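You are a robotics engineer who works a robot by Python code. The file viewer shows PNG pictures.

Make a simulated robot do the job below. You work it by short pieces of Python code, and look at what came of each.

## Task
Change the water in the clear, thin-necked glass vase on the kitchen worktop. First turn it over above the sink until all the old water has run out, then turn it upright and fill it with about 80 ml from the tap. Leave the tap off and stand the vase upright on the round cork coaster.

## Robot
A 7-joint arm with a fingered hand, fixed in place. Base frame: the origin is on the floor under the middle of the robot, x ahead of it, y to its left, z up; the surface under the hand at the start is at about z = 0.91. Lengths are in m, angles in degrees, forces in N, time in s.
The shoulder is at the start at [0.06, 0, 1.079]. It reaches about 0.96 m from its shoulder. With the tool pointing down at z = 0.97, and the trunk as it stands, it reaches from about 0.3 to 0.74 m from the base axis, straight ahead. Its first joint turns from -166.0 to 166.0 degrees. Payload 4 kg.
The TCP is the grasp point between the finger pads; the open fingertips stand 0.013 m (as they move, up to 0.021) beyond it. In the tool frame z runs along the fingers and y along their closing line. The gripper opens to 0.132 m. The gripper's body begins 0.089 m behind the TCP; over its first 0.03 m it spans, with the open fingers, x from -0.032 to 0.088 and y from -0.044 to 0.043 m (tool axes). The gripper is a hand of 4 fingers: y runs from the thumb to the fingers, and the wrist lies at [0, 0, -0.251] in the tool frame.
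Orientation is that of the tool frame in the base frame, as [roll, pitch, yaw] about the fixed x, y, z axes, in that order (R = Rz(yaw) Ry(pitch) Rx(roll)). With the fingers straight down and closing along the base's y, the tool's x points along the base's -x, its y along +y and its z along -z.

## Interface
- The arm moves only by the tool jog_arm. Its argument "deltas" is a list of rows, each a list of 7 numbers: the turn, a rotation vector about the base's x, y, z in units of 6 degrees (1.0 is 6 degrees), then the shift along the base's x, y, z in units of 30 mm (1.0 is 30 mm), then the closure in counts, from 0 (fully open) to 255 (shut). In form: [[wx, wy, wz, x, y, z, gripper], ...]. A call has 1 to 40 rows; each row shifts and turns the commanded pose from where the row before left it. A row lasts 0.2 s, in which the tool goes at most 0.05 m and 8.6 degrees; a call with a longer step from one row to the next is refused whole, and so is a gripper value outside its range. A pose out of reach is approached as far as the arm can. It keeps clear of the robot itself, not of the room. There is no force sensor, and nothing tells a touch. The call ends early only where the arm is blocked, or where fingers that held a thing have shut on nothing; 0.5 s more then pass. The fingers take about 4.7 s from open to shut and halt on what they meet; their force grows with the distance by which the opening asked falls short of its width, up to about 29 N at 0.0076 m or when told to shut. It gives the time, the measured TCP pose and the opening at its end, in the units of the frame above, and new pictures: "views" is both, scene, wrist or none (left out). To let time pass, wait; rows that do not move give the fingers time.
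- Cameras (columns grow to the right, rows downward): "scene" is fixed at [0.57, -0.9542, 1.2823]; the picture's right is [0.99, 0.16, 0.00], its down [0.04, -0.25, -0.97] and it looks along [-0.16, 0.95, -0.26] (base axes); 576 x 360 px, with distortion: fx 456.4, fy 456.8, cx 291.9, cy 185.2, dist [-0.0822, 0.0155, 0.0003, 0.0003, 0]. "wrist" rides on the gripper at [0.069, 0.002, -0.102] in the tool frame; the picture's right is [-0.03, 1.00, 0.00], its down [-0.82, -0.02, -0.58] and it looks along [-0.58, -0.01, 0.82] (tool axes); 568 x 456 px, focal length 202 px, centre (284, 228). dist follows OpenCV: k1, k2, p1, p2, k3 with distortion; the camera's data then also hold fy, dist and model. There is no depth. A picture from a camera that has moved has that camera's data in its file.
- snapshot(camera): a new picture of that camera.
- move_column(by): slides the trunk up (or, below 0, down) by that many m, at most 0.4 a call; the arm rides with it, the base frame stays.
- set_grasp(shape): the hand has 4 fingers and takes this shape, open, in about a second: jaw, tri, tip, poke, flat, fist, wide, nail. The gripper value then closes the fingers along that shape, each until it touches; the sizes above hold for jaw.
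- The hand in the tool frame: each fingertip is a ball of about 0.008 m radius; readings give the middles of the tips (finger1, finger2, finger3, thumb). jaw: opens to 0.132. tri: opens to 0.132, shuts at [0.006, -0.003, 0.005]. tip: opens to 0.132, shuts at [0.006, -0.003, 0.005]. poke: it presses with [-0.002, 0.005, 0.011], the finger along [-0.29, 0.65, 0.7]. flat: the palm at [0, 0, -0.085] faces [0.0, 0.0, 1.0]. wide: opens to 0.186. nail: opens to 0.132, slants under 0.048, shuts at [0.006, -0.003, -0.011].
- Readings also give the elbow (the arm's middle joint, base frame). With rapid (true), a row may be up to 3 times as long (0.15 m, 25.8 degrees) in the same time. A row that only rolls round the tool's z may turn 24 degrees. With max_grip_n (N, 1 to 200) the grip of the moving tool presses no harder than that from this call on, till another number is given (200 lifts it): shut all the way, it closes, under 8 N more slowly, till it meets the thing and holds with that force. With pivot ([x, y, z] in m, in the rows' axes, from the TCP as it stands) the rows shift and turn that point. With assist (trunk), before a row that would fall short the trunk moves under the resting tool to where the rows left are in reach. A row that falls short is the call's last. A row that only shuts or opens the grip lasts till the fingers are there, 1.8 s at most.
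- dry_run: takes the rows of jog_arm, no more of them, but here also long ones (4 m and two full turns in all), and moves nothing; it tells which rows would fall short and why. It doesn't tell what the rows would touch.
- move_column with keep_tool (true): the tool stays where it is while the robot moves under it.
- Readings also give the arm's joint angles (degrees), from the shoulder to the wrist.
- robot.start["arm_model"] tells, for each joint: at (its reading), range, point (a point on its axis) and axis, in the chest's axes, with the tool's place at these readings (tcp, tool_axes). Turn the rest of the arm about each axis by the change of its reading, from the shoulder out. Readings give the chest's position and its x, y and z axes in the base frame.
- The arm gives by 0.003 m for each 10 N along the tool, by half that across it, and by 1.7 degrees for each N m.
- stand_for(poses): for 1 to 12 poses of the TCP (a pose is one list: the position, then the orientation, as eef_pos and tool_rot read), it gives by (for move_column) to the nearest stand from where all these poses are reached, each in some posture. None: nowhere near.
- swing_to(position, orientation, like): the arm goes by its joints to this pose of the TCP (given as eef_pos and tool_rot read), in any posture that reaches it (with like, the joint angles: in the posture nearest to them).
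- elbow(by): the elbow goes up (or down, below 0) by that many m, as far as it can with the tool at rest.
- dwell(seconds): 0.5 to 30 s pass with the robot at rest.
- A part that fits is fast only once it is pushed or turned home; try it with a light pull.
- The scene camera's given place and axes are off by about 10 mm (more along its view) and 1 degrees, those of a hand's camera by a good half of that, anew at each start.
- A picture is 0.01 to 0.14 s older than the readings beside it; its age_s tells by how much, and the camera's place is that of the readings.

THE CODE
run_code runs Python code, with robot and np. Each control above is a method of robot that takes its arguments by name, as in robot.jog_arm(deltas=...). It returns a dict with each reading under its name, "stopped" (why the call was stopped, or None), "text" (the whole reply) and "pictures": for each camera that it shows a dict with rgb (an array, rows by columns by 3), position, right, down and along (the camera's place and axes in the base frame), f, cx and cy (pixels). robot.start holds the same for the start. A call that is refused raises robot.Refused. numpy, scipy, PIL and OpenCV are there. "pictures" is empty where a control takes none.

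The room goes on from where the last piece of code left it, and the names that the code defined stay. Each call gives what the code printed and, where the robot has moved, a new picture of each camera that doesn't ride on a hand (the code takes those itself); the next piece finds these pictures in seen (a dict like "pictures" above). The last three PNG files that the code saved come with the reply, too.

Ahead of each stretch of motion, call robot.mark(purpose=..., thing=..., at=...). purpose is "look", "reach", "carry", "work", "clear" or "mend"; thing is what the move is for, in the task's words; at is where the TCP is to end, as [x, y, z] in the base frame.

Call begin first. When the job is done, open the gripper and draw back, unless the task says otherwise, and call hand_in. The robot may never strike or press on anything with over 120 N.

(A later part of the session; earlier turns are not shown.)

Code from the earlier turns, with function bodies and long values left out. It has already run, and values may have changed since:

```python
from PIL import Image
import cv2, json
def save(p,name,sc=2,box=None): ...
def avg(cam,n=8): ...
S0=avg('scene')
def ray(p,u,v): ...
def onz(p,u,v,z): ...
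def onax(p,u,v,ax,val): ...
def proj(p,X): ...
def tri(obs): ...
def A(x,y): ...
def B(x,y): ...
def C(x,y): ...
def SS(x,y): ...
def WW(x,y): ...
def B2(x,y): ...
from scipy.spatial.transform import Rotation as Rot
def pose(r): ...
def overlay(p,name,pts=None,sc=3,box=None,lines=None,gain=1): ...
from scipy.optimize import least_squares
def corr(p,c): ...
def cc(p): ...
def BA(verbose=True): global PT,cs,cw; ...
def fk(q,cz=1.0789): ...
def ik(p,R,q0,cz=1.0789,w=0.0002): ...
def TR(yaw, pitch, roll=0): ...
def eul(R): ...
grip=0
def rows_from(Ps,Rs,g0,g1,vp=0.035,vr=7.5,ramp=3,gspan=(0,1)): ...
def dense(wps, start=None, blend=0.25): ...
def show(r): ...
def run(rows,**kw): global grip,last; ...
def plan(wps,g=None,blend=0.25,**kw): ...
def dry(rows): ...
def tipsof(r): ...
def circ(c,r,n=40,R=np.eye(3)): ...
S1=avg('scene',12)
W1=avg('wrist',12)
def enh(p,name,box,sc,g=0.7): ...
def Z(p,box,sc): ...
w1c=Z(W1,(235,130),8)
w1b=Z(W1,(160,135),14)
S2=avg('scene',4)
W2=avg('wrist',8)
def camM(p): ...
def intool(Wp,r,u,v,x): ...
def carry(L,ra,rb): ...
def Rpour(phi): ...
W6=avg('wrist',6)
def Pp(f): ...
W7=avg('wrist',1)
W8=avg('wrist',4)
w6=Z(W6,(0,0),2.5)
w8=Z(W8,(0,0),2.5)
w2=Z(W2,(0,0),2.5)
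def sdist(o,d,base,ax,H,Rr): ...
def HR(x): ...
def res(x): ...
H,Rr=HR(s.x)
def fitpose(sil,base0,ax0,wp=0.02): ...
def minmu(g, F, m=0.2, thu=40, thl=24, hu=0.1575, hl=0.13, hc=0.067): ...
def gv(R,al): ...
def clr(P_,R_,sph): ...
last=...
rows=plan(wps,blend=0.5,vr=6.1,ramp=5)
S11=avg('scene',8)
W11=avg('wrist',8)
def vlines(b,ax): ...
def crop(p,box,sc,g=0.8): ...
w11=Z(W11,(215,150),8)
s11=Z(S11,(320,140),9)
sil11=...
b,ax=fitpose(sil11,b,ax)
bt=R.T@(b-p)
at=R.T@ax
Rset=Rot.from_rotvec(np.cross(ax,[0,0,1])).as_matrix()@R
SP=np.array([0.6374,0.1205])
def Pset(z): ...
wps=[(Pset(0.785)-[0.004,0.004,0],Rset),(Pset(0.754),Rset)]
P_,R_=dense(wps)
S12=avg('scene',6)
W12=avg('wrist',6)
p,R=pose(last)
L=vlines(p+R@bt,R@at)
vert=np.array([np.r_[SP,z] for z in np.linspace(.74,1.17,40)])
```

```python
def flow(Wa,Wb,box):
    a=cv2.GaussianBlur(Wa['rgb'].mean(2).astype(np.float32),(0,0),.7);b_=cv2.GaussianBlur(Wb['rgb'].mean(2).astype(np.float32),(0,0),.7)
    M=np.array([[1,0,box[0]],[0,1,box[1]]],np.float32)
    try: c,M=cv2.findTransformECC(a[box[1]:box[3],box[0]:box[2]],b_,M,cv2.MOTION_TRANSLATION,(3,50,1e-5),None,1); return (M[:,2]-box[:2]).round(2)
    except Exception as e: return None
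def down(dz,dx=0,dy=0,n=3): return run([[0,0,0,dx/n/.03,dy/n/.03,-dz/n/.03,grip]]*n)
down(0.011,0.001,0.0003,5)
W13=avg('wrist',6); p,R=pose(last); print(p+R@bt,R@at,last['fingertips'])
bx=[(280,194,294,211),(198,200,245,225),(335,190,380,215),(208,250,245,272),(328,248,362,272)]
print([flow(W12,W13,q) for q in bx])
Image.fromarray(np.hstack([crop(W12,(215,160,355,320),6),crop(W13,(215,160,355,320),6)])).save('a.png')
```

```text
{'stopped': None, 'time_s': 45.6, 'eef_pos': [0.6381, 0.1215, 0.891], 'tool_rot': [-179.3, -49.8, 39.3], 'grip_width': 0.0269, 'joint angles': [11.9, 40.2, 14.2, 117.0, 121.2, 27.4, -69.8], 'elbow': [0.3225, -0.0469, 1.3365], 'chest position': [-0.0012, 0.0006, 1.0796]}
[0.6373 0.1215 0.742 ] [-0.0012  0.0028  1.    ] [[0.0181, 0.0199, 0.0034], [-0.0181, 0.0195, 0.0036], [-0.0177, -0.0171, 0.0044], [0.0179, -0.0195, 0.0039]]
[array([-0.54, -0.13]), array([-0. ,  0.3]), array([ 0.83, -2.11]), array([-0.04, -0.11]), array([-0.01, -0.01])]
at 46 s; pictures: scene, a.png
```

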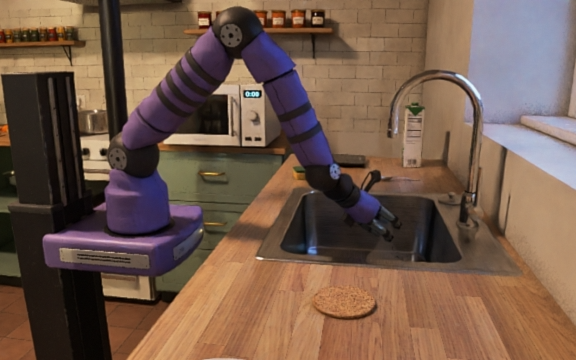

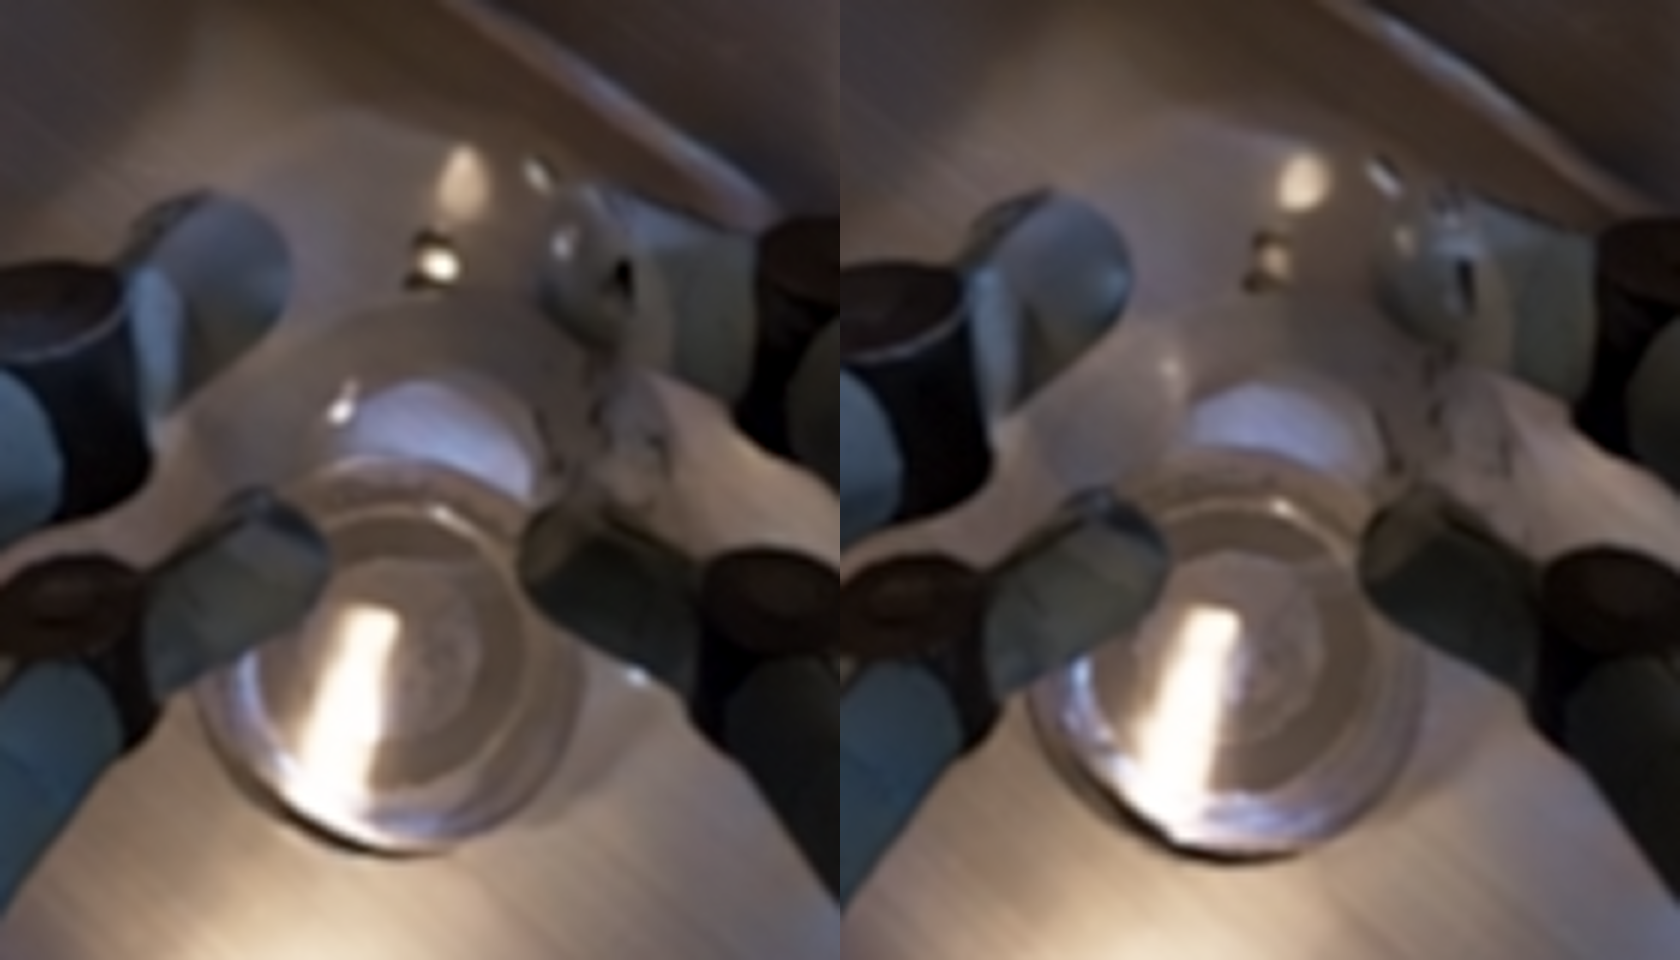

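```python
down(0.004,0,-0.0006,2)
W14=avg('wrist',6); p,R=pose(last); print(p+R@bt,R@at,last['fingertips'],W13['position'],W14['position'])
print([flow(W13,W14,q) for q in bx])
Image.fromarray(np.hstack([crop(W13,(215,160,355,320),6),crop(W14,(215,160,355,320),6)])).save('a.png')
def diff(Wa,Wb,name,box=(0,0,568,456),sc=2.5,k=5):
    d=np.clip(128+k*(Wb['rgb']-Wa['rgb']*Wb['rgb'].mean()/Wa['rgb'].mean()),0,255); save(d,name,sc,box)
diff(W13,W14,'b.png')
```

```text
{'stopped': None, 'time_s': 46.2, 'eef_pos': [0.6387, 0.12, 0.8891], 'tool_rot': [-179.3, -49.9, 39.4], 'grip_width': 0.0269, 'joint angles': [11.7, 40.7, 13.8, 116.8, 121.7, 27.9, -70.4], 'elbow': [0.3228, -0.0456, 1.3377], 'chest position': [-0.0014, 0.0005, 1.0797]}
[0.6381 0.1202 0.7401] [-0.0025  0.0017  1.    ] [[0.0181, 0.0199, 0.0034], [-0.0181, 0.0195, 0.0036], [-0.0177, -0.0171, 0.0044], [0.0179, -0.0195, 0.0039]] [0.6124 0.0983 1.01  ] [0.6133 0.096  1.0086]
[array([-0.05,  0.16]), array([-0.08,  0.03]), array([ 0.19, -0.55]), array([ 0.08, -0.01]), array([0.11, 0.11])]
at 46 s; pictures: scene, a.png, b.png
```

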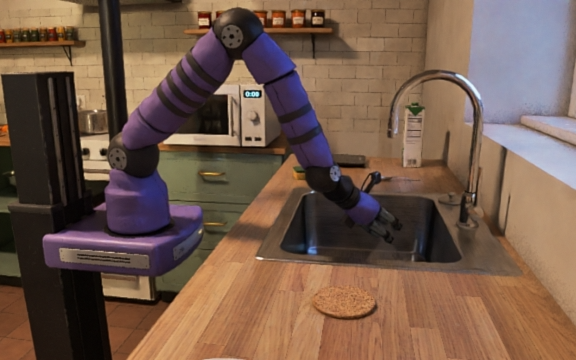

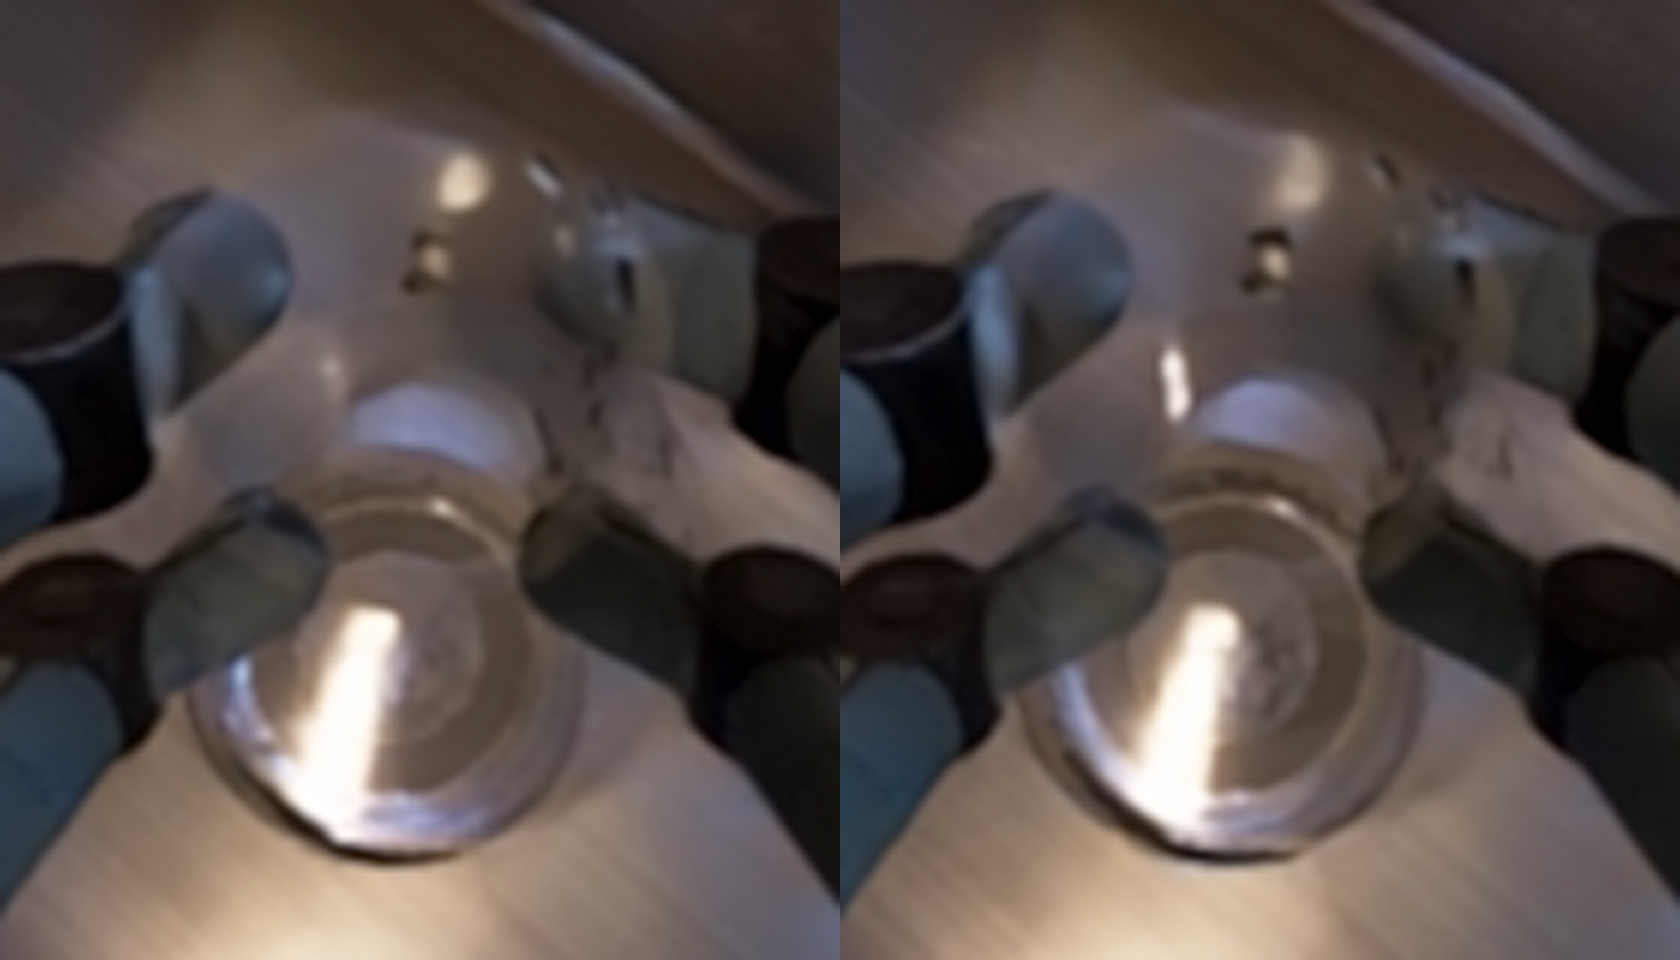

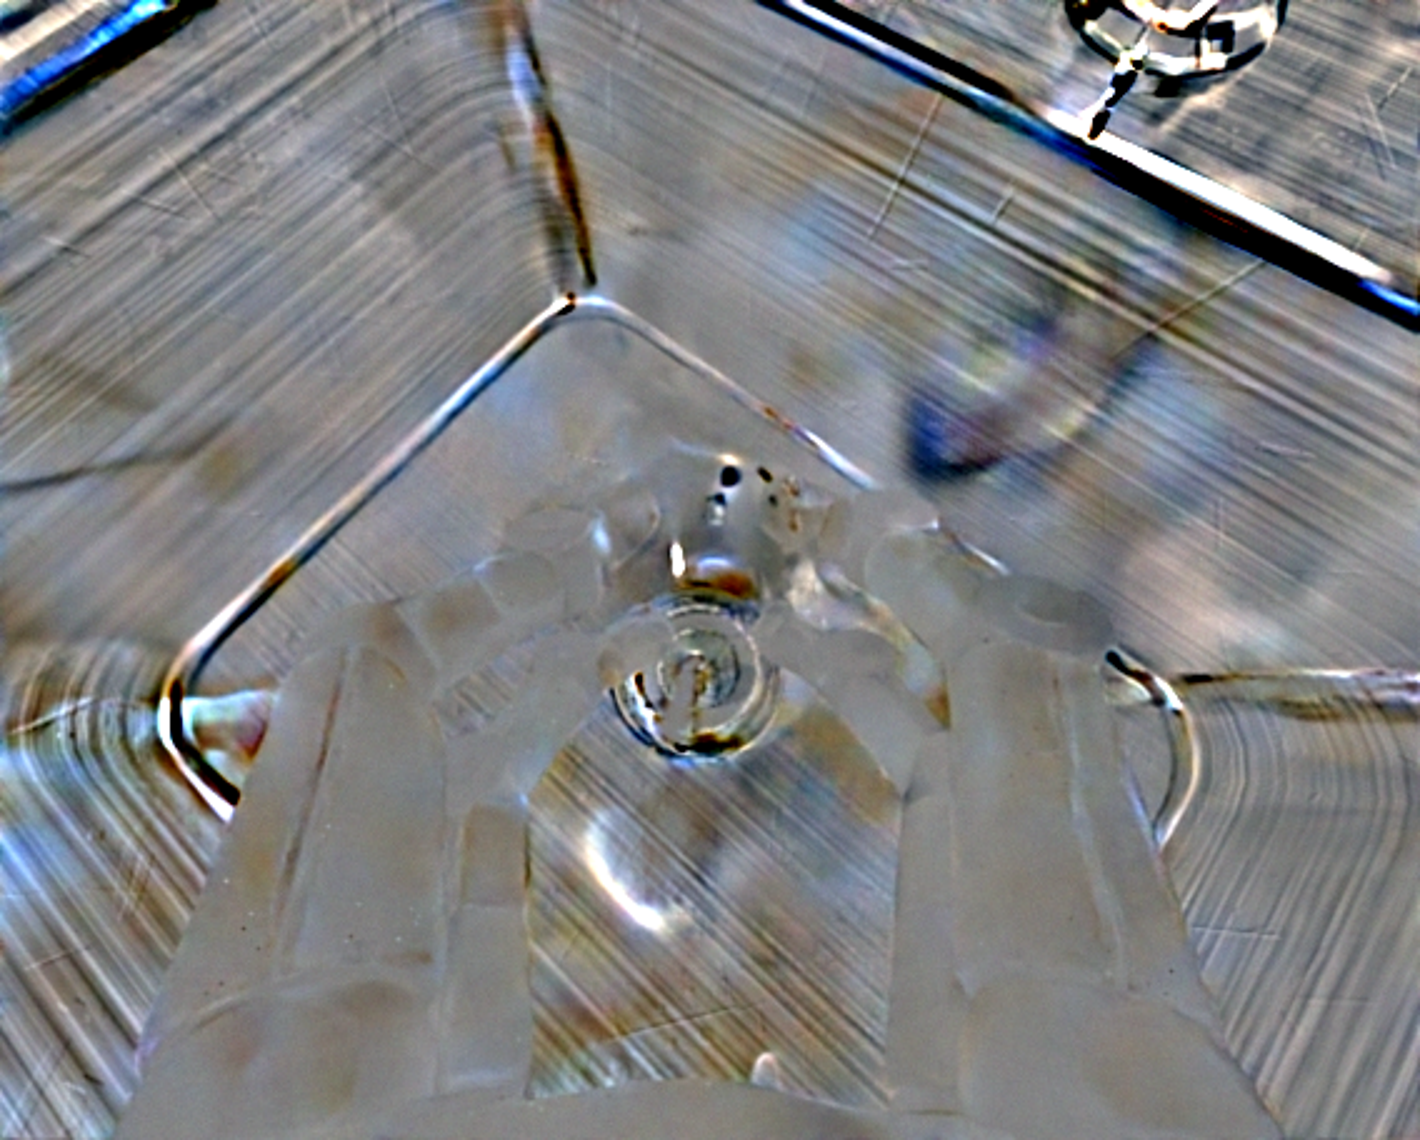

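```python
for q in ([12.8, 38.8, 15.4, 117.1, 119.3, 26.3, -67.6],[11.9, 40.2, 14.2, 117.0, 121.2, 27.4, -69.8],last['joint angles']): print(fk(np.array(q))[0])
down(0.0022,0,0,2); print(fk(np.array(last['joint angles']))[0])
W15=avg('wrist',6); p,R=pose(last); print(p+R@bt,R@at,last['fingertips'],W15['position'])
print([flow(W14,W15,q) for q in bx]); diff(W14,W15,'b.png')
```

```text
[0.6347 0.1211 0.9031]
[0.6348 0.1204 0.8918]
[0.6362 0.1194 0.8889]
{'stopped': None, 'time_s': 46.7, 'eef_pos': [0.6388, 0.12, 0.8889], 'tool_rot': [-179.3, -49.8, 39.3], 'grip_width': 0.0269, 'joint angles': [11.7, 40.8, 13.8, 116.8, 121.6, 27.8, -70.3], 'elbow': [0.3267, -0.0458, 1.3351], 'chest position': [-0.0015, 0.0005, 1.0797]}
[0.6356 0.1193 0.8876]
[0.638  0.12   0.7399] [-0.0012  0.0028  1.    ] [[0.0181, 0.0199, 0.0034], [-0.0181, 0.0195, 0.0036], [-0.0177, -0.0171, 0.0044], [0.0179, -0.0195, 0.0039]] [0.6134 0.096  1.0083]
[array([ 0.33, -0.24]), array([-0.04, -0.02]), array([0.25, 0.47]), array([-0.1 ,  0.06]), array([-0.01, -0.13])]
at 47 s; pictures: scene, b.png
```

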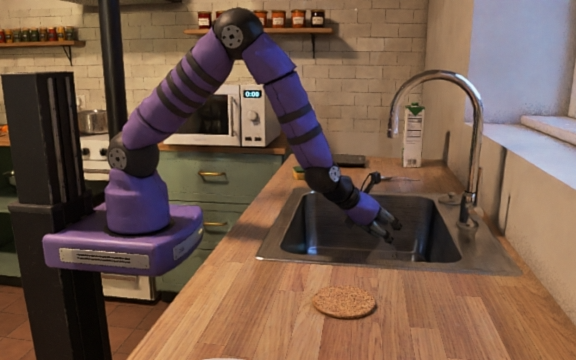

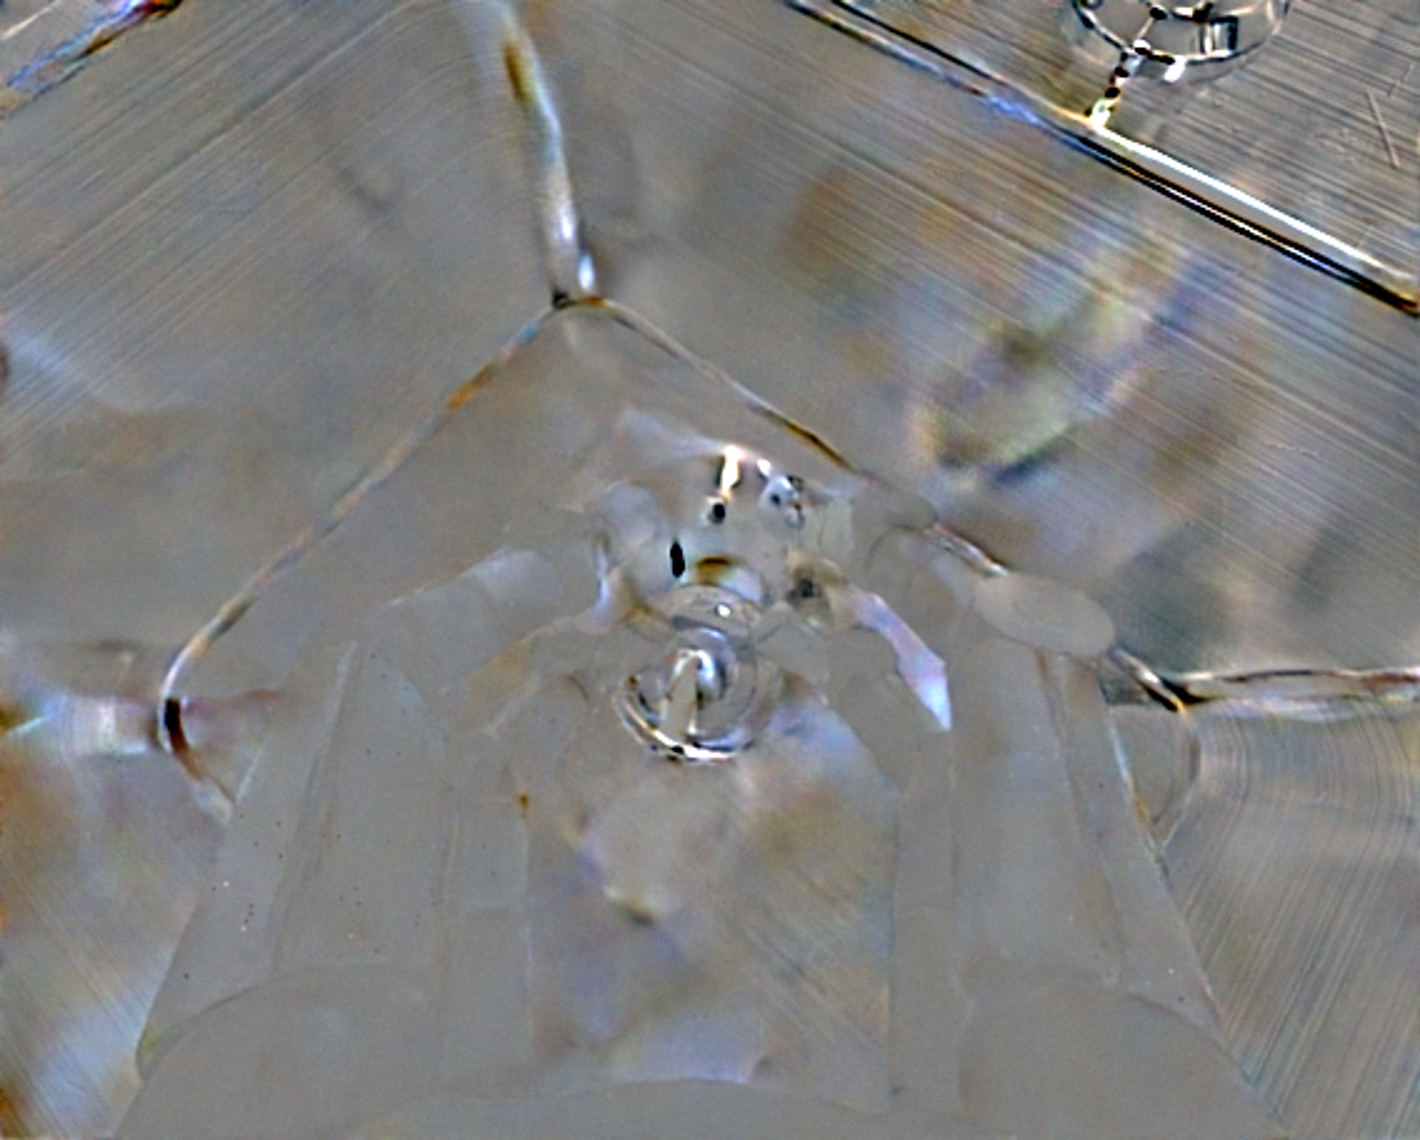

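```python
p,R=pose(last); VB=p+R@bt; print(VB)
robot.mark(purpose='clear',thing='glass vase',at=(p-0.065*R[:,2]).tolist())
run([[0,0,0,0,0,0.04,205],[0,0,0,0,0,0.04,194],[0,0,0,0,0,0.02,184],[0,0,0,0,0,0,140]])
W16=avg('wrist',4)
assert last['grip_width']>0.052
p,R=pose(last); run(plan([(p-0.065*R[:,2],R)],vp=0.016))
S17=avg('scene',8);W17=avg('wrist',10);r17=last
L=vlines(VB,np.array([0,0,1.]))
overlay(cc(W17),'a.png',None,5,(170,120,400,340),gain=1.5,lines=[L[1],L[-1]]);overlay(cc(S17),'b.png',None,6,(320,110,460,280),lines=L[-1:]+[vert],gain=1.8);overlay(cc(W16),'c.png',None,5,(170,140,400,340),gain=1.5,lines=[L[1],L[-1]])
```

```text
[0.638  0.12   0.7399]
{'stopped': None, 'time_s': 48.7, 'eef_pos': [0.6384, 0.1199, 0.8896], 'tool_rot': [-179.3, -49.8, 39.3], 'grip_width': 0.0592, 'joint angles': [11.7, 40.6, 13.9, 116.9, 121.5, 27.7, -70.1], 'elbow': [0.3233, -0.0464, 1.3364], 'chest position': [-0.0014, 0.0005, 1.0796]}
{'stopped': None, 'time_s': 50.4, 'eef_pos': [0.5991, 0.0875, 0.9305], 'tool_rot': [-179.3, -49.8, 39.4], 'grip_width': 0.0594, 'joint angles': [17.6, 31.7, 14.7, 124.6, 113.3, 29.4, -64.2], 'elbow': [0.2764, -0.0618, 1.375], 'chest position': [-0.0014, 0.0005, 1.0796]}
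at 50 s; pictures: scene, a.png, b.png, c.png
```

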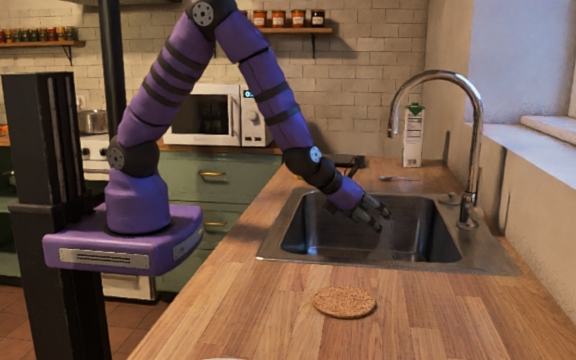

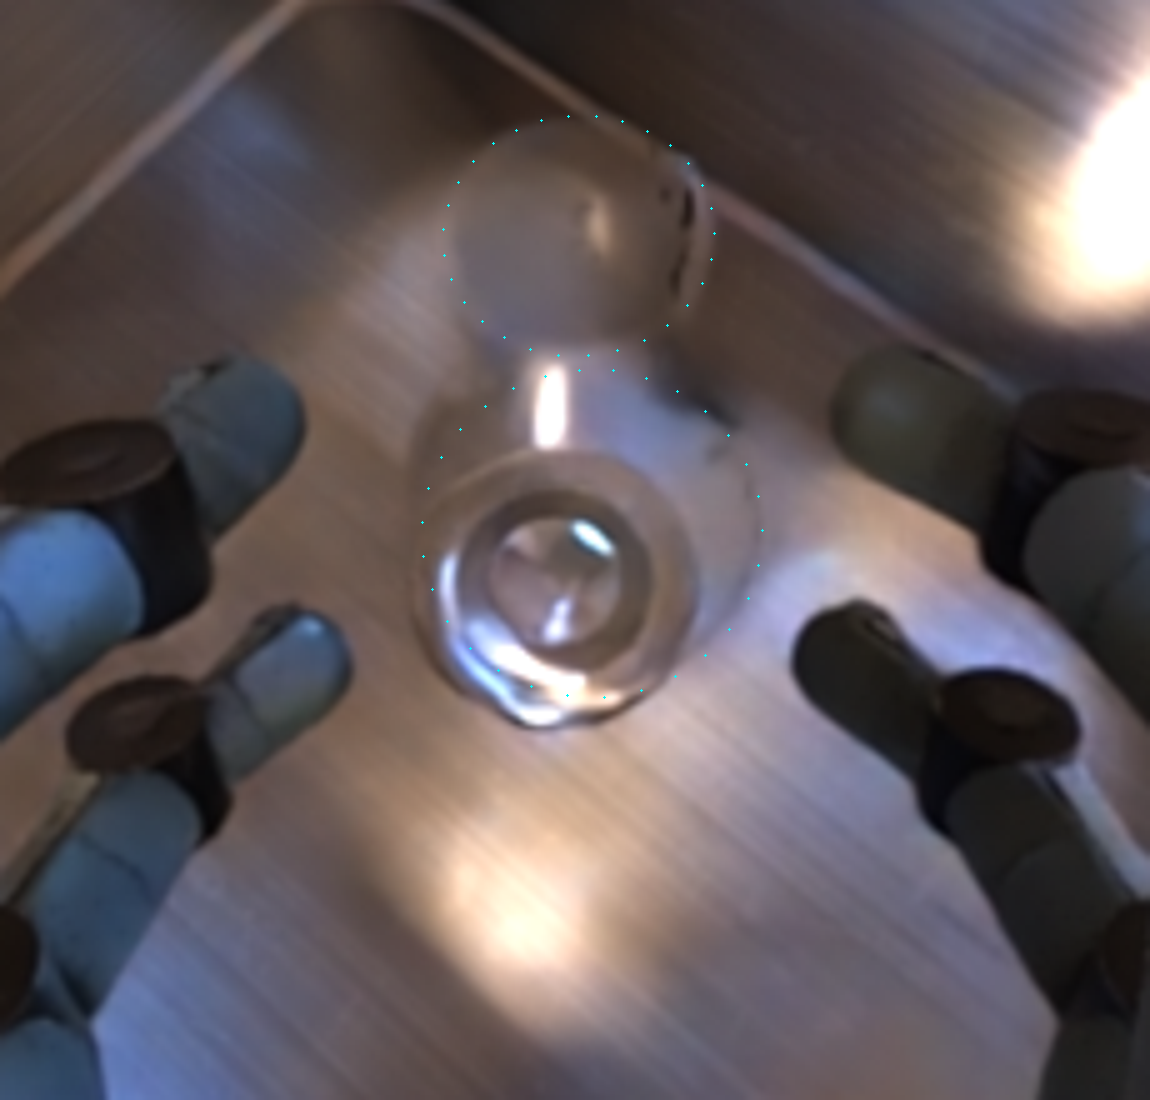

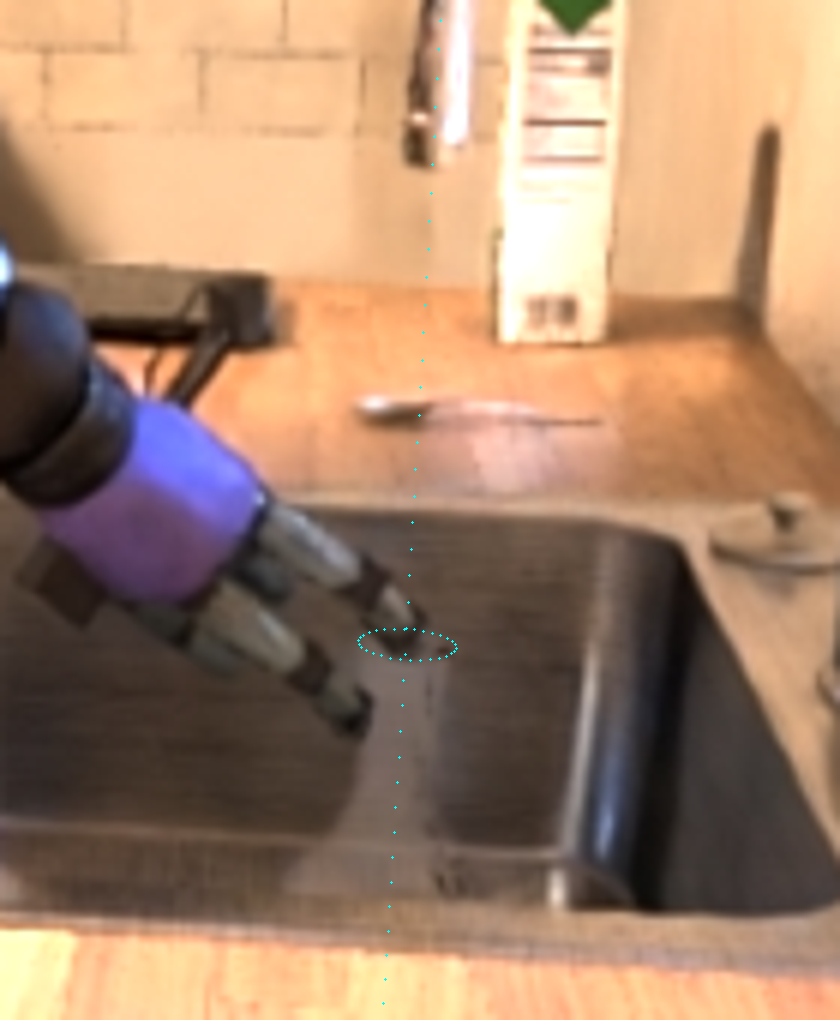

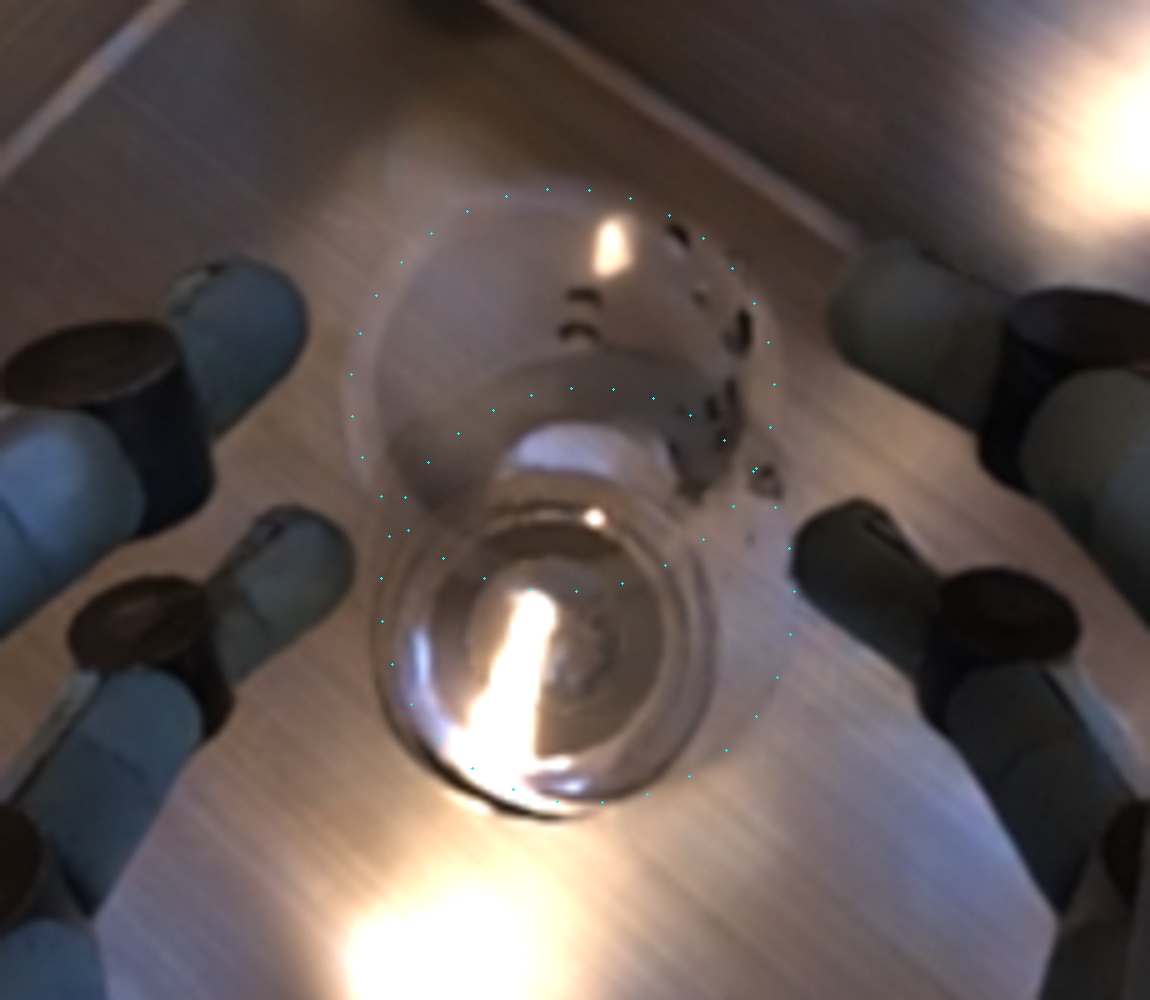

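```python
Sa=dict(S0); Sa['rgb']=(S0['rgb']+S1['rgb']+S2['rgb'])/3
Image.fromarray(crop(Sa,(175,260,255,325),16,1)).save('a.png')
Image.fromarray(crop(W2,(225,235,345,345),10,1)).save('b.png')
d=dict(S11); d['rgb']=np.clip((S11['rgb']/255)**2.2-(S0['rgb']/255)**2.2,-0.01,0.06)*255
Image.fromarray(crop(d,(330,190,392,265),16,1)).save('c.png')
```

```text
at 50 s; pictures: a.png, b.png, c.png
```

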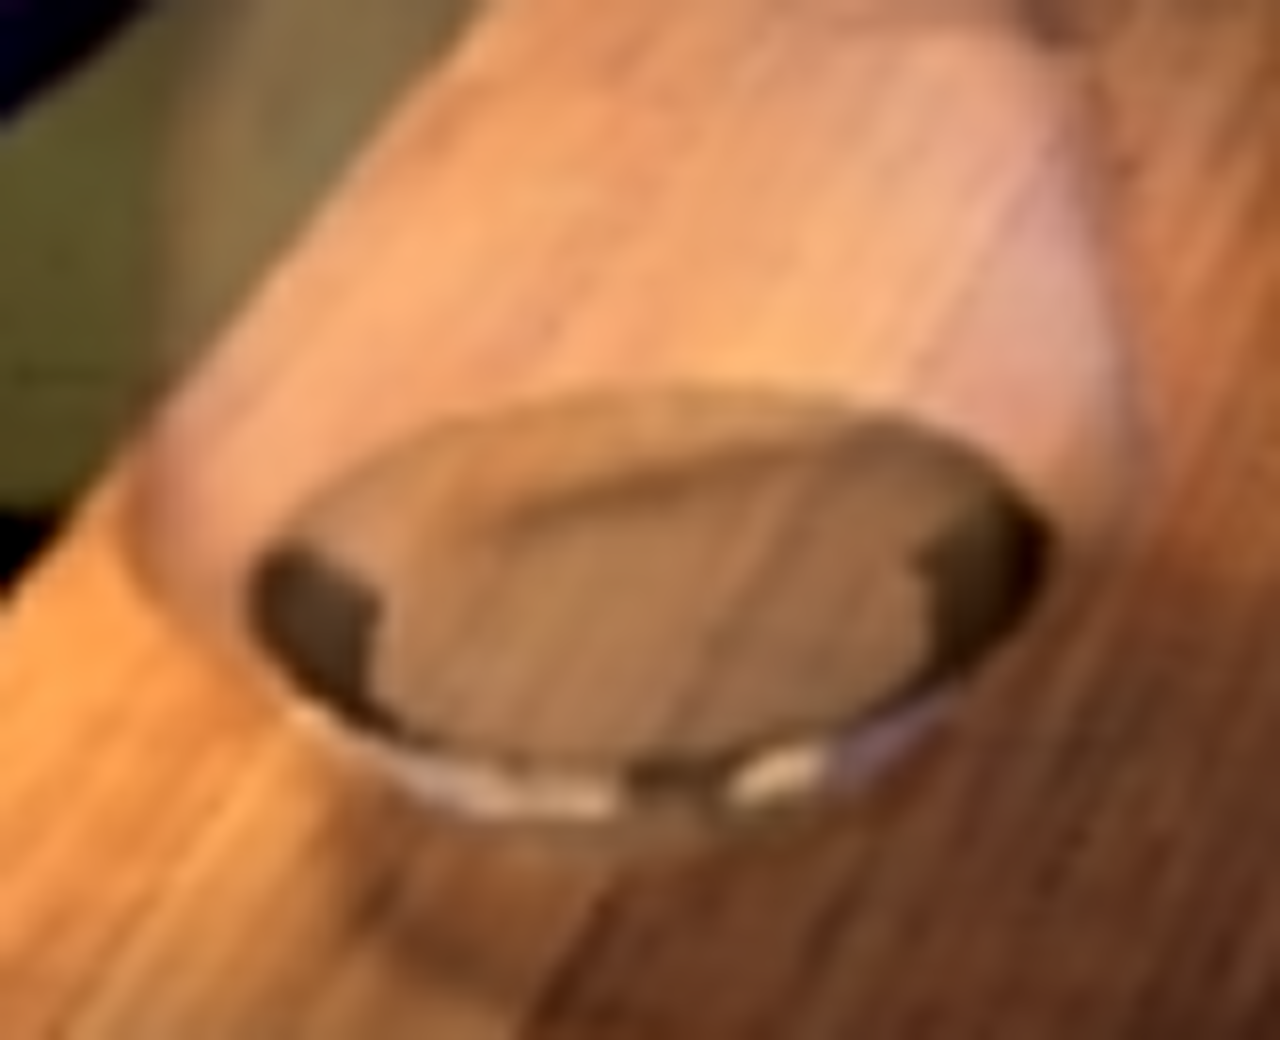

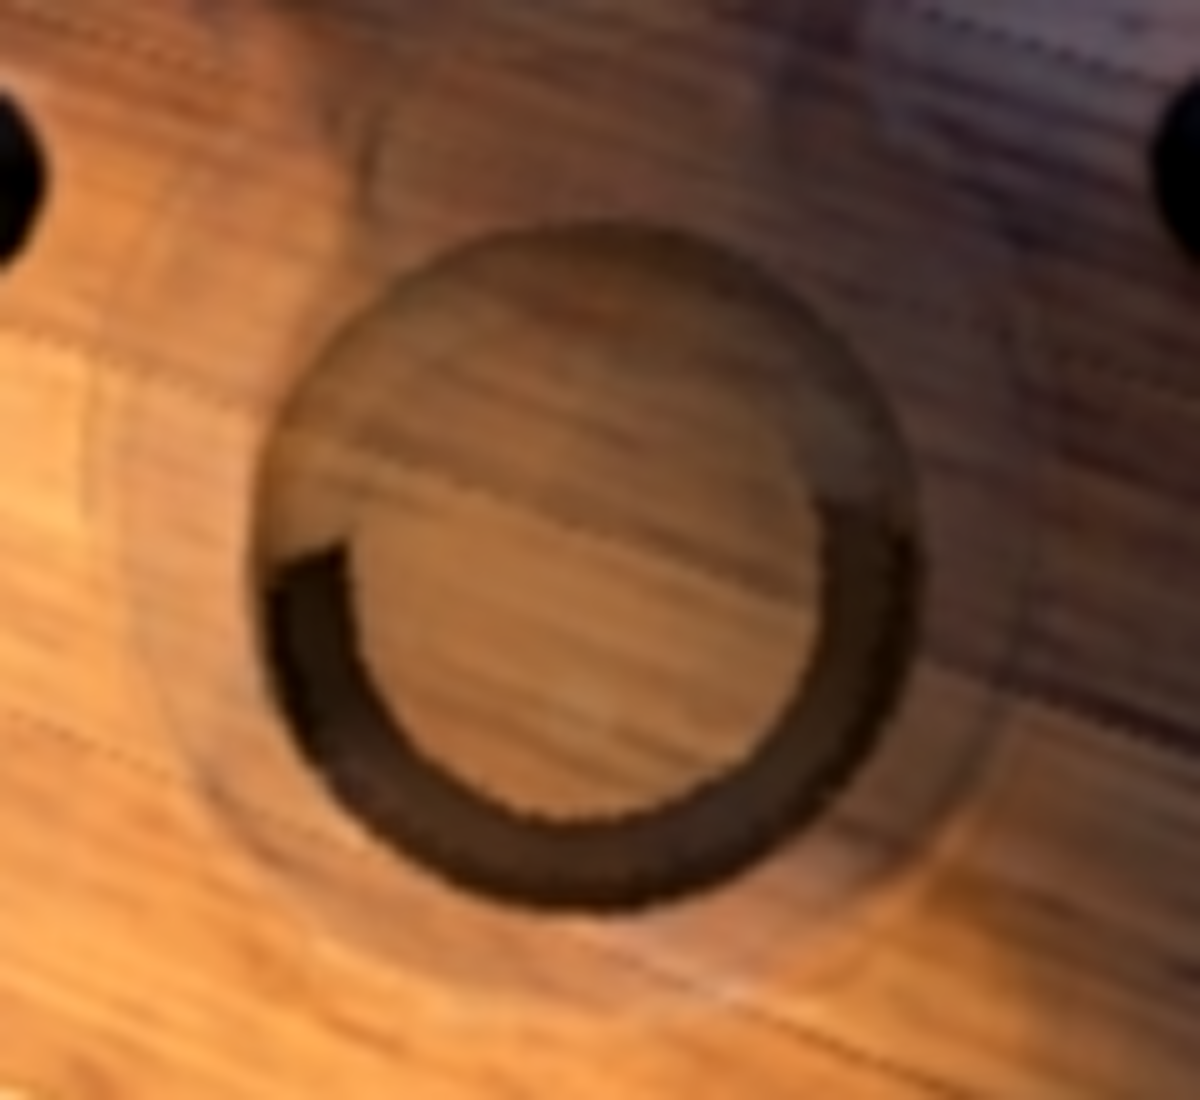

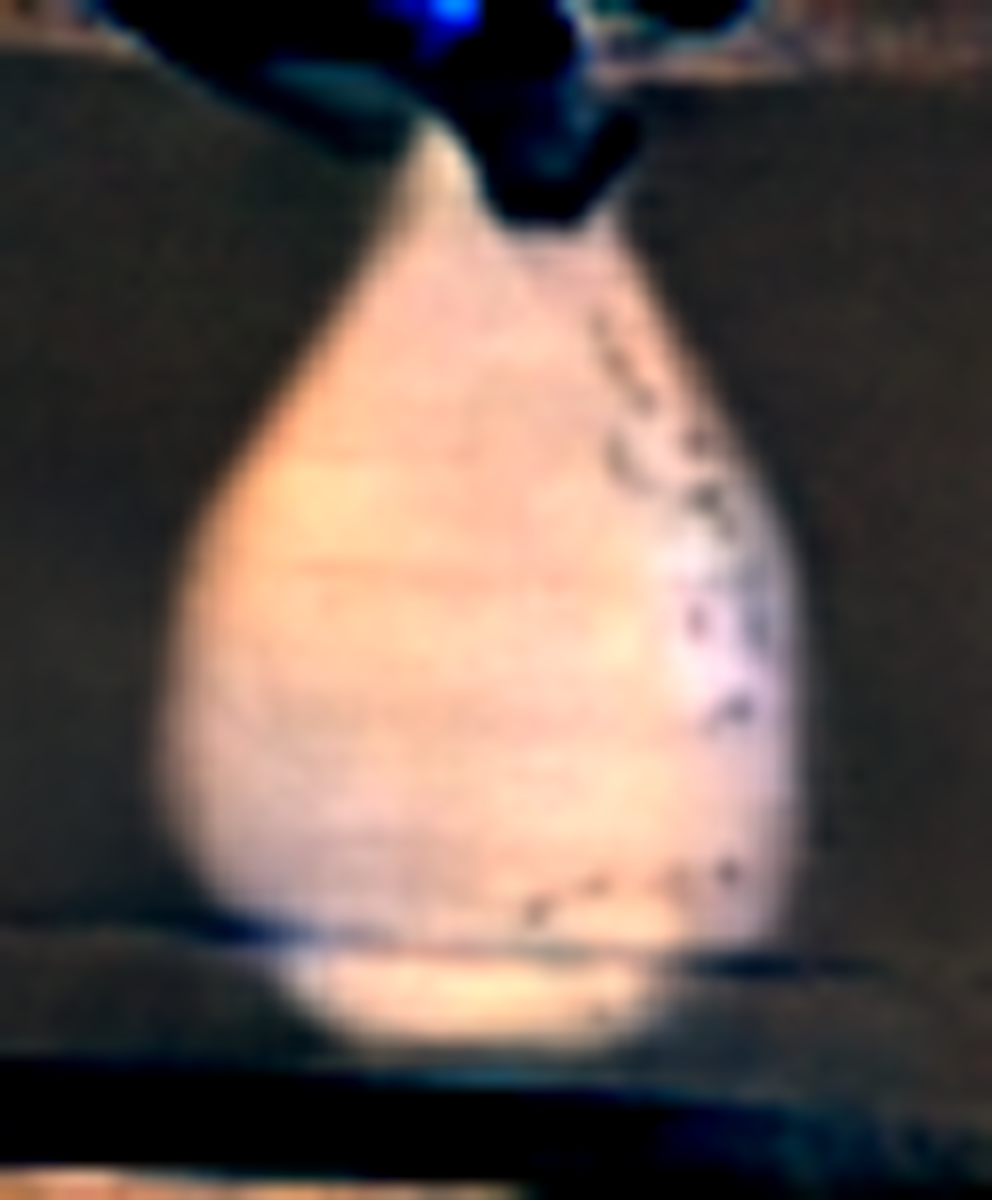

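```python
sa=Z(S0,(175,260),16); wb=Z(W2,(225,235),10)
top={'s':[sa(*q) for q in [(243,605),(330,480),(480,410),(650,380),(880,405),(1010,480),(1060,555),(950,680),(680,762),(430,750)]],
 'w2':[wb(*q) for q in [(248,565),(335,335),(590,217),(820,325),(928,570),(830,812),(590,915),(345,805)]],
 'w1':[w1c(*q) for q in [(217,950),(424,760),(632,955),(424,1140),(280,1085),(575,1080)]]}
bot={'s':[sa(*q) for q in [(370,660),(380,605),(400,725),(930,620),(915,560),(905,675)]],
 'w2':[wb(*q) for q in [(352,570),(380,690),(470,790),(590,820),(750,750),(822,570),(812,500)]],
 'w1':[w1c(*q) for q in [(277,950),(310,1050),(424,1108),(535,1055),(568,950)]]}
direct=[sa(*q) for q in [(480,815),(600,822),(780,805)]]
def refr(o,d,z1,z0):
    P=o+d*(z1-o[2])/d[2]; h=d[:2]/1.333; dz=-np.sqrt(1-h@h); return P+np.r_[h,dz]*(z0-z1)/dz
def res(x):
    z1,r1,z0,r0=x[:4]; r=[]
    for i,k in enumerate(top):
        c=x[4+2*i:6+2*i]
        r+=[np.linalg.norm(onz(cc(p),u,v,z1)[:2]-c)-r1 for p,u,v in top[k]]
        r+=[np.linalg.norm(refr(*ray(cc(p),u,v),z1,z0)[:2]-c)-r0 for p,u,v in bot[k]]
        r+=list((c-x[4:].reshape(3,2).mean(0))*0.5)
    r+=[np.linalg.norm(onz(cc(p),u,v,z0)[:2]-x[4:6])-r0 for p,u,v in direct]
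    return np.array(r)*1000
s=least_squares(res,np.r_[.927,.039,.914,.028,[.353,-.328]*3],x_scale=.001); print(s.x,s.fun.round(1))
z1,r1_,z0,r0_=s.x[:4]; print('old ml',np.pi*(z1-z0)*(r0_**2+r0_*r1_+r1_**2)/3*1e6,'slope',(r1_-r0_)/(z1-z0))
print('outer bottom',[np.linalg.norm(onz(cc(S0),*sa(650,872)[1:],z)[:2]-s.x[4:6]) for z in (.908,.91,.912)])
for zz in (.937,.94,.943): print(zz,[np.linalg.norm(onz(cc(W2),*wb(*q)[1:],zz)[:2]-s.x[6:8]).round(4) for q in [(590,1025),(590,1000),(200,810),(225,795),(1010,760),(990,750)]])
# lever view
LT=PT['levertop']; LB=onax(cc(W11),*Z(W11,(345,0),9)(1025,295)[1:],0,0.8268); print(LT,LB,onax(cc(W11),*Z(W11,(345,0),9)(1245,0)[1:],0,0.8268),onax(cc(W8),*w8(272,0)[1:],0,0.8268))
for q in [(890,235),(700,545),(1090,340),(860,655)]: print('hub',onax(cc(W11),*Z(W11,(345,0),9)(*q)[1:],0,0.8268))
p_,R_1=pose(r17); camT=R_1.T@(cc(W17)['position']-p_); camR=R_1.T@camM(cc(W17))
def fakecam(P,R): M=R@camR; return dict(position=P+R@camT,right=M[:,0],down=M[:,1],along=M[:,2],f=202.4,cx=284,cy=228)
G=LT+(LB-LT)*0.16
for yaw,pit,ro in [(20,45,180),(15,45,195),(15,50,195),(10,45,190),(20,50,200),(15,40,195)]:
    Rm=TR(yaw,pit,ro);P=G-Rm@[-.0178,0,.005]; q,e=ik(P,Rm,np.array(last['joint angles']))
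    print(yaw,pit,ro,proj(fakecam(P,Rm),[VB+[0,0,.025],VB+[0,0,.181]]).round(0).ravel(),'wrist',P-.251*Rm[:,2],'y',Rm[:,1],q.round(0),round(e,3))
```

```text
[ 0.9287  0.0386  0.9158  0.0279  0.3521 -0.3277  0.3519 -0.3274  0.3526
 -0.328 ] [ 0.4 -0.   0.5  0.8 -0.2 -0.7  1.6  0.5  0.1  0.1 -0.5 -0.5  1.3 -0.5
 -0.5  0.3 -0.   0.  -0.3  0.1  0.6 -0.9  0.1  0.1 -0.1 -0.8 -0.2 -0.1
  0.4  0.4  0.  -0.3 -0.2 -0.2  0.1 -0.4  0.1 -0.2 -0.4 -0.7 -0.4  0.2
 -0.2  1.3  0.1 -0.4  0.2 -0.2  0.5 -1.3  0.1]
old ml 45.182541153440454 slope 0.8332061238351249
outer bottom [np.float64(0.022589870799792716), np.float64(0.02599696617719529), np.float64(0.029405480608062654)]
0.937 [np.float64(0.0488), np.float64(0.0467), np.float64(0.0492), np.float64(0.0464), np.float64(0.0507), np.float64(0.0485)]
0.94 [np.float64(0.0489), np.float64(0.0468), np.float64(0.0489), np.float64(0.0461), np.float64(0.0504), np.float64(0.0483)]
0.943 [np.float64(0.049), np.float64(0.0469), np.float64(0.0487), np.float64(0.0459), np.float64(0.0502), np.float64(0.0481)]
[0.8269 0.055  1.0656] [0.8268 0.062  0.9774] [0.8268 0.0607 1.0005] [0.8268 0.0614 0.985 ]
hub [0.8268 0.077  0.9771]
hub [0.8268 0.0771 0.9462]
hub [0.8268 0.054  0.9765]
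hub [0.8268 0.054  0.944 ]
20 45 180 [225. 341. 184. 390.] wrist [ 0.6686 -0.0015  1.2451] y [ 0.342  -0.9397  0.    ] [ 23.  52.  47.  64. 143. -33. -90.] 0.0
15 45 195 [277. 351. 247. 406.] wrist [0.665  0.0079 1.2446] y [ 0.0732 -0.9804 -0.183 ] [-21.  49. -40.  66.  65.  40.  53.] 0.0
15 50 195 [276. 335. 249. 388.] wrist [0.6819 0.0125 1.2586] y [ 0.0585 -0.9843 -0.1664] [ 17.  52.  40.  58. 148. -40. -72.] 0.0
10 45 190 [270. 355. 242. 413.] wrist [0.6614 0.0238 1.2449] y [ 0.0501 -0.9912 -0.1228] [ 16.  47.  35.  67. 143. -29. -65.] 0.0
20 50 200 [282. 331. 254. 383.] wrist [ 0.6864 -0.0015  1.2583] y [ 0.0752 -0.9726 -0.2198] [-18.  53. -41.  56.  61.  50.  61.] 0.0
15 40 195 [277. 369. 243. 426.] wrist [0.6493 0.0038 1.2292] y [ 0.0893 -0.9761 -0.1983] [-18.  45. -32.  72.  71.  32.  43.] 0.0
at 50 s; pictures: none, as the robot has not moved
```

```python
def vol(h): d=h-0.0058; r=0.0279+0.833*d; return np.pi*d*(0.0279**2+0.0279*r+r*r)/3*1e6 if r<=.047 else 103.2+np.pi*.0468**2*(d-0.02293)*1e6
def lev(ml):
    hs=np.linspace(.0058,.07,700); h=np.interp(ml,[vol(x) for x in hs],hs); return h,min(0.0279+0.833*(h-.0058),.047)
RL=TR(20,50,200); G=np.array([0.8268,0.0562,1.051]); PL=G-RL@[-.0178,0,.0048]
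PLpre=PL+np.array([-0.045,-0.003,0.012])
wps=[([0.60,0.045,1.005],TR(38,41,180)),([0.68,0.025,1.07],TR(30,45,190)),(PLpre,RL)]
P_,R_=dense(wps,blend=0.45)
hand=[(np.array([.073,0,-.108]),.025),(np.array([0,0,-.251]),.05),(np.array([0,0,-.115]),.047),(np.array([0,0,-.18]),.04)]+[(np.array([x,-.047,-.056]),.013) for x in(.018,-.018)]+[(np.array([x,-.045,-.017]),.011) for x in(.018,-.018)]
print([round(clr(P_,R_,[h]),3) for h in hand],[round(clr([PL],[RL],[h]),3) for h in hand],PL)
rows=plan(wps,g=195,blend=0.45,vp=0.025,gspan=(0.1,0.9)); dry(rows)
```

```text
[np.float64(0.063), np.float64(0.07), np.float64(0.058), np.float64(0.06), np.float64(0.037), np.float64(0.038), np.float64(0.022), np.float64(0.044)] [np.float64(0.059), np.float64(0.06), np.float64(0.05), np.float64(0.068), np.float64(0.012), np.float64(0.026), np.float64(0.008), np.float64(0.008)] [0.838  0.0538 1.0654]
15 every row is in reach
fingertips at the last pose, as now bent (base frame): [[0.814, 0.014, 1.077], [0.786, 0.018, 1.055], [0.78, 0.09, 1.071], [0.809, 0.088, 1.093]]
at 50 s; pictures: scene
```

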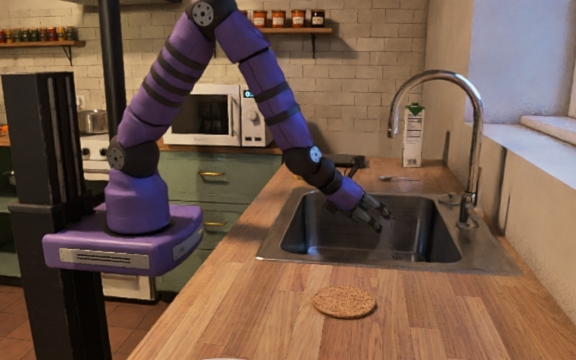

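```python
robot.mark(purpose='reach',thing='tap lever',at=PL.tolist())
run(rows); print(PLpre,eul(RL),last['fingertips'])
S18=avg('scene',8);W18=avg('wrist',8);r18=last
rod=np.array([LB+(LT-LB)*t for t in np.linspace(0,1,12)])
overlay(cc(W18),'a.png',tipsof(last),2.5,gain=1.3,lines=[rod,L[1],L[-1]]);overlay(cc(S18),'b.png',tipsof(last),6,(350,60,530,250),lines=[rod],gain=1.3);overlay(cc(W18),'c.png',tipsof(last),8,(220,140,360,290),gain=1.3,lines=[rod])
```

```text
{'stopped': None, 'time_s': 53.8, 'eef_pos': [0.7964, 0.0517, 1.0762], 'tool_rot': [-163.9, -37.4, -5.7], 'grip_width': 0.0305, 'joint angles': [-8.4, 39.1, -15.1, 71.5, 38.5, 37.2, 65.7], 'elbow': [0.3223, 0.0283, 1.3412], 'chest position': [-0.0014, 0.0006, 1.0796]}
[0.793  0.0508 1.0774] [-163.9871  -37.1586   -5.4138] [[0.0179, 0.0242, 0.0059], [-0.0176, 0.0247, 0.0065], [-0.0185, -0.0243, 0.005], [0.0174, -0.0245, 0.0047]]
at 54 s; pictures: scene, a.png, b.png, c.png
```

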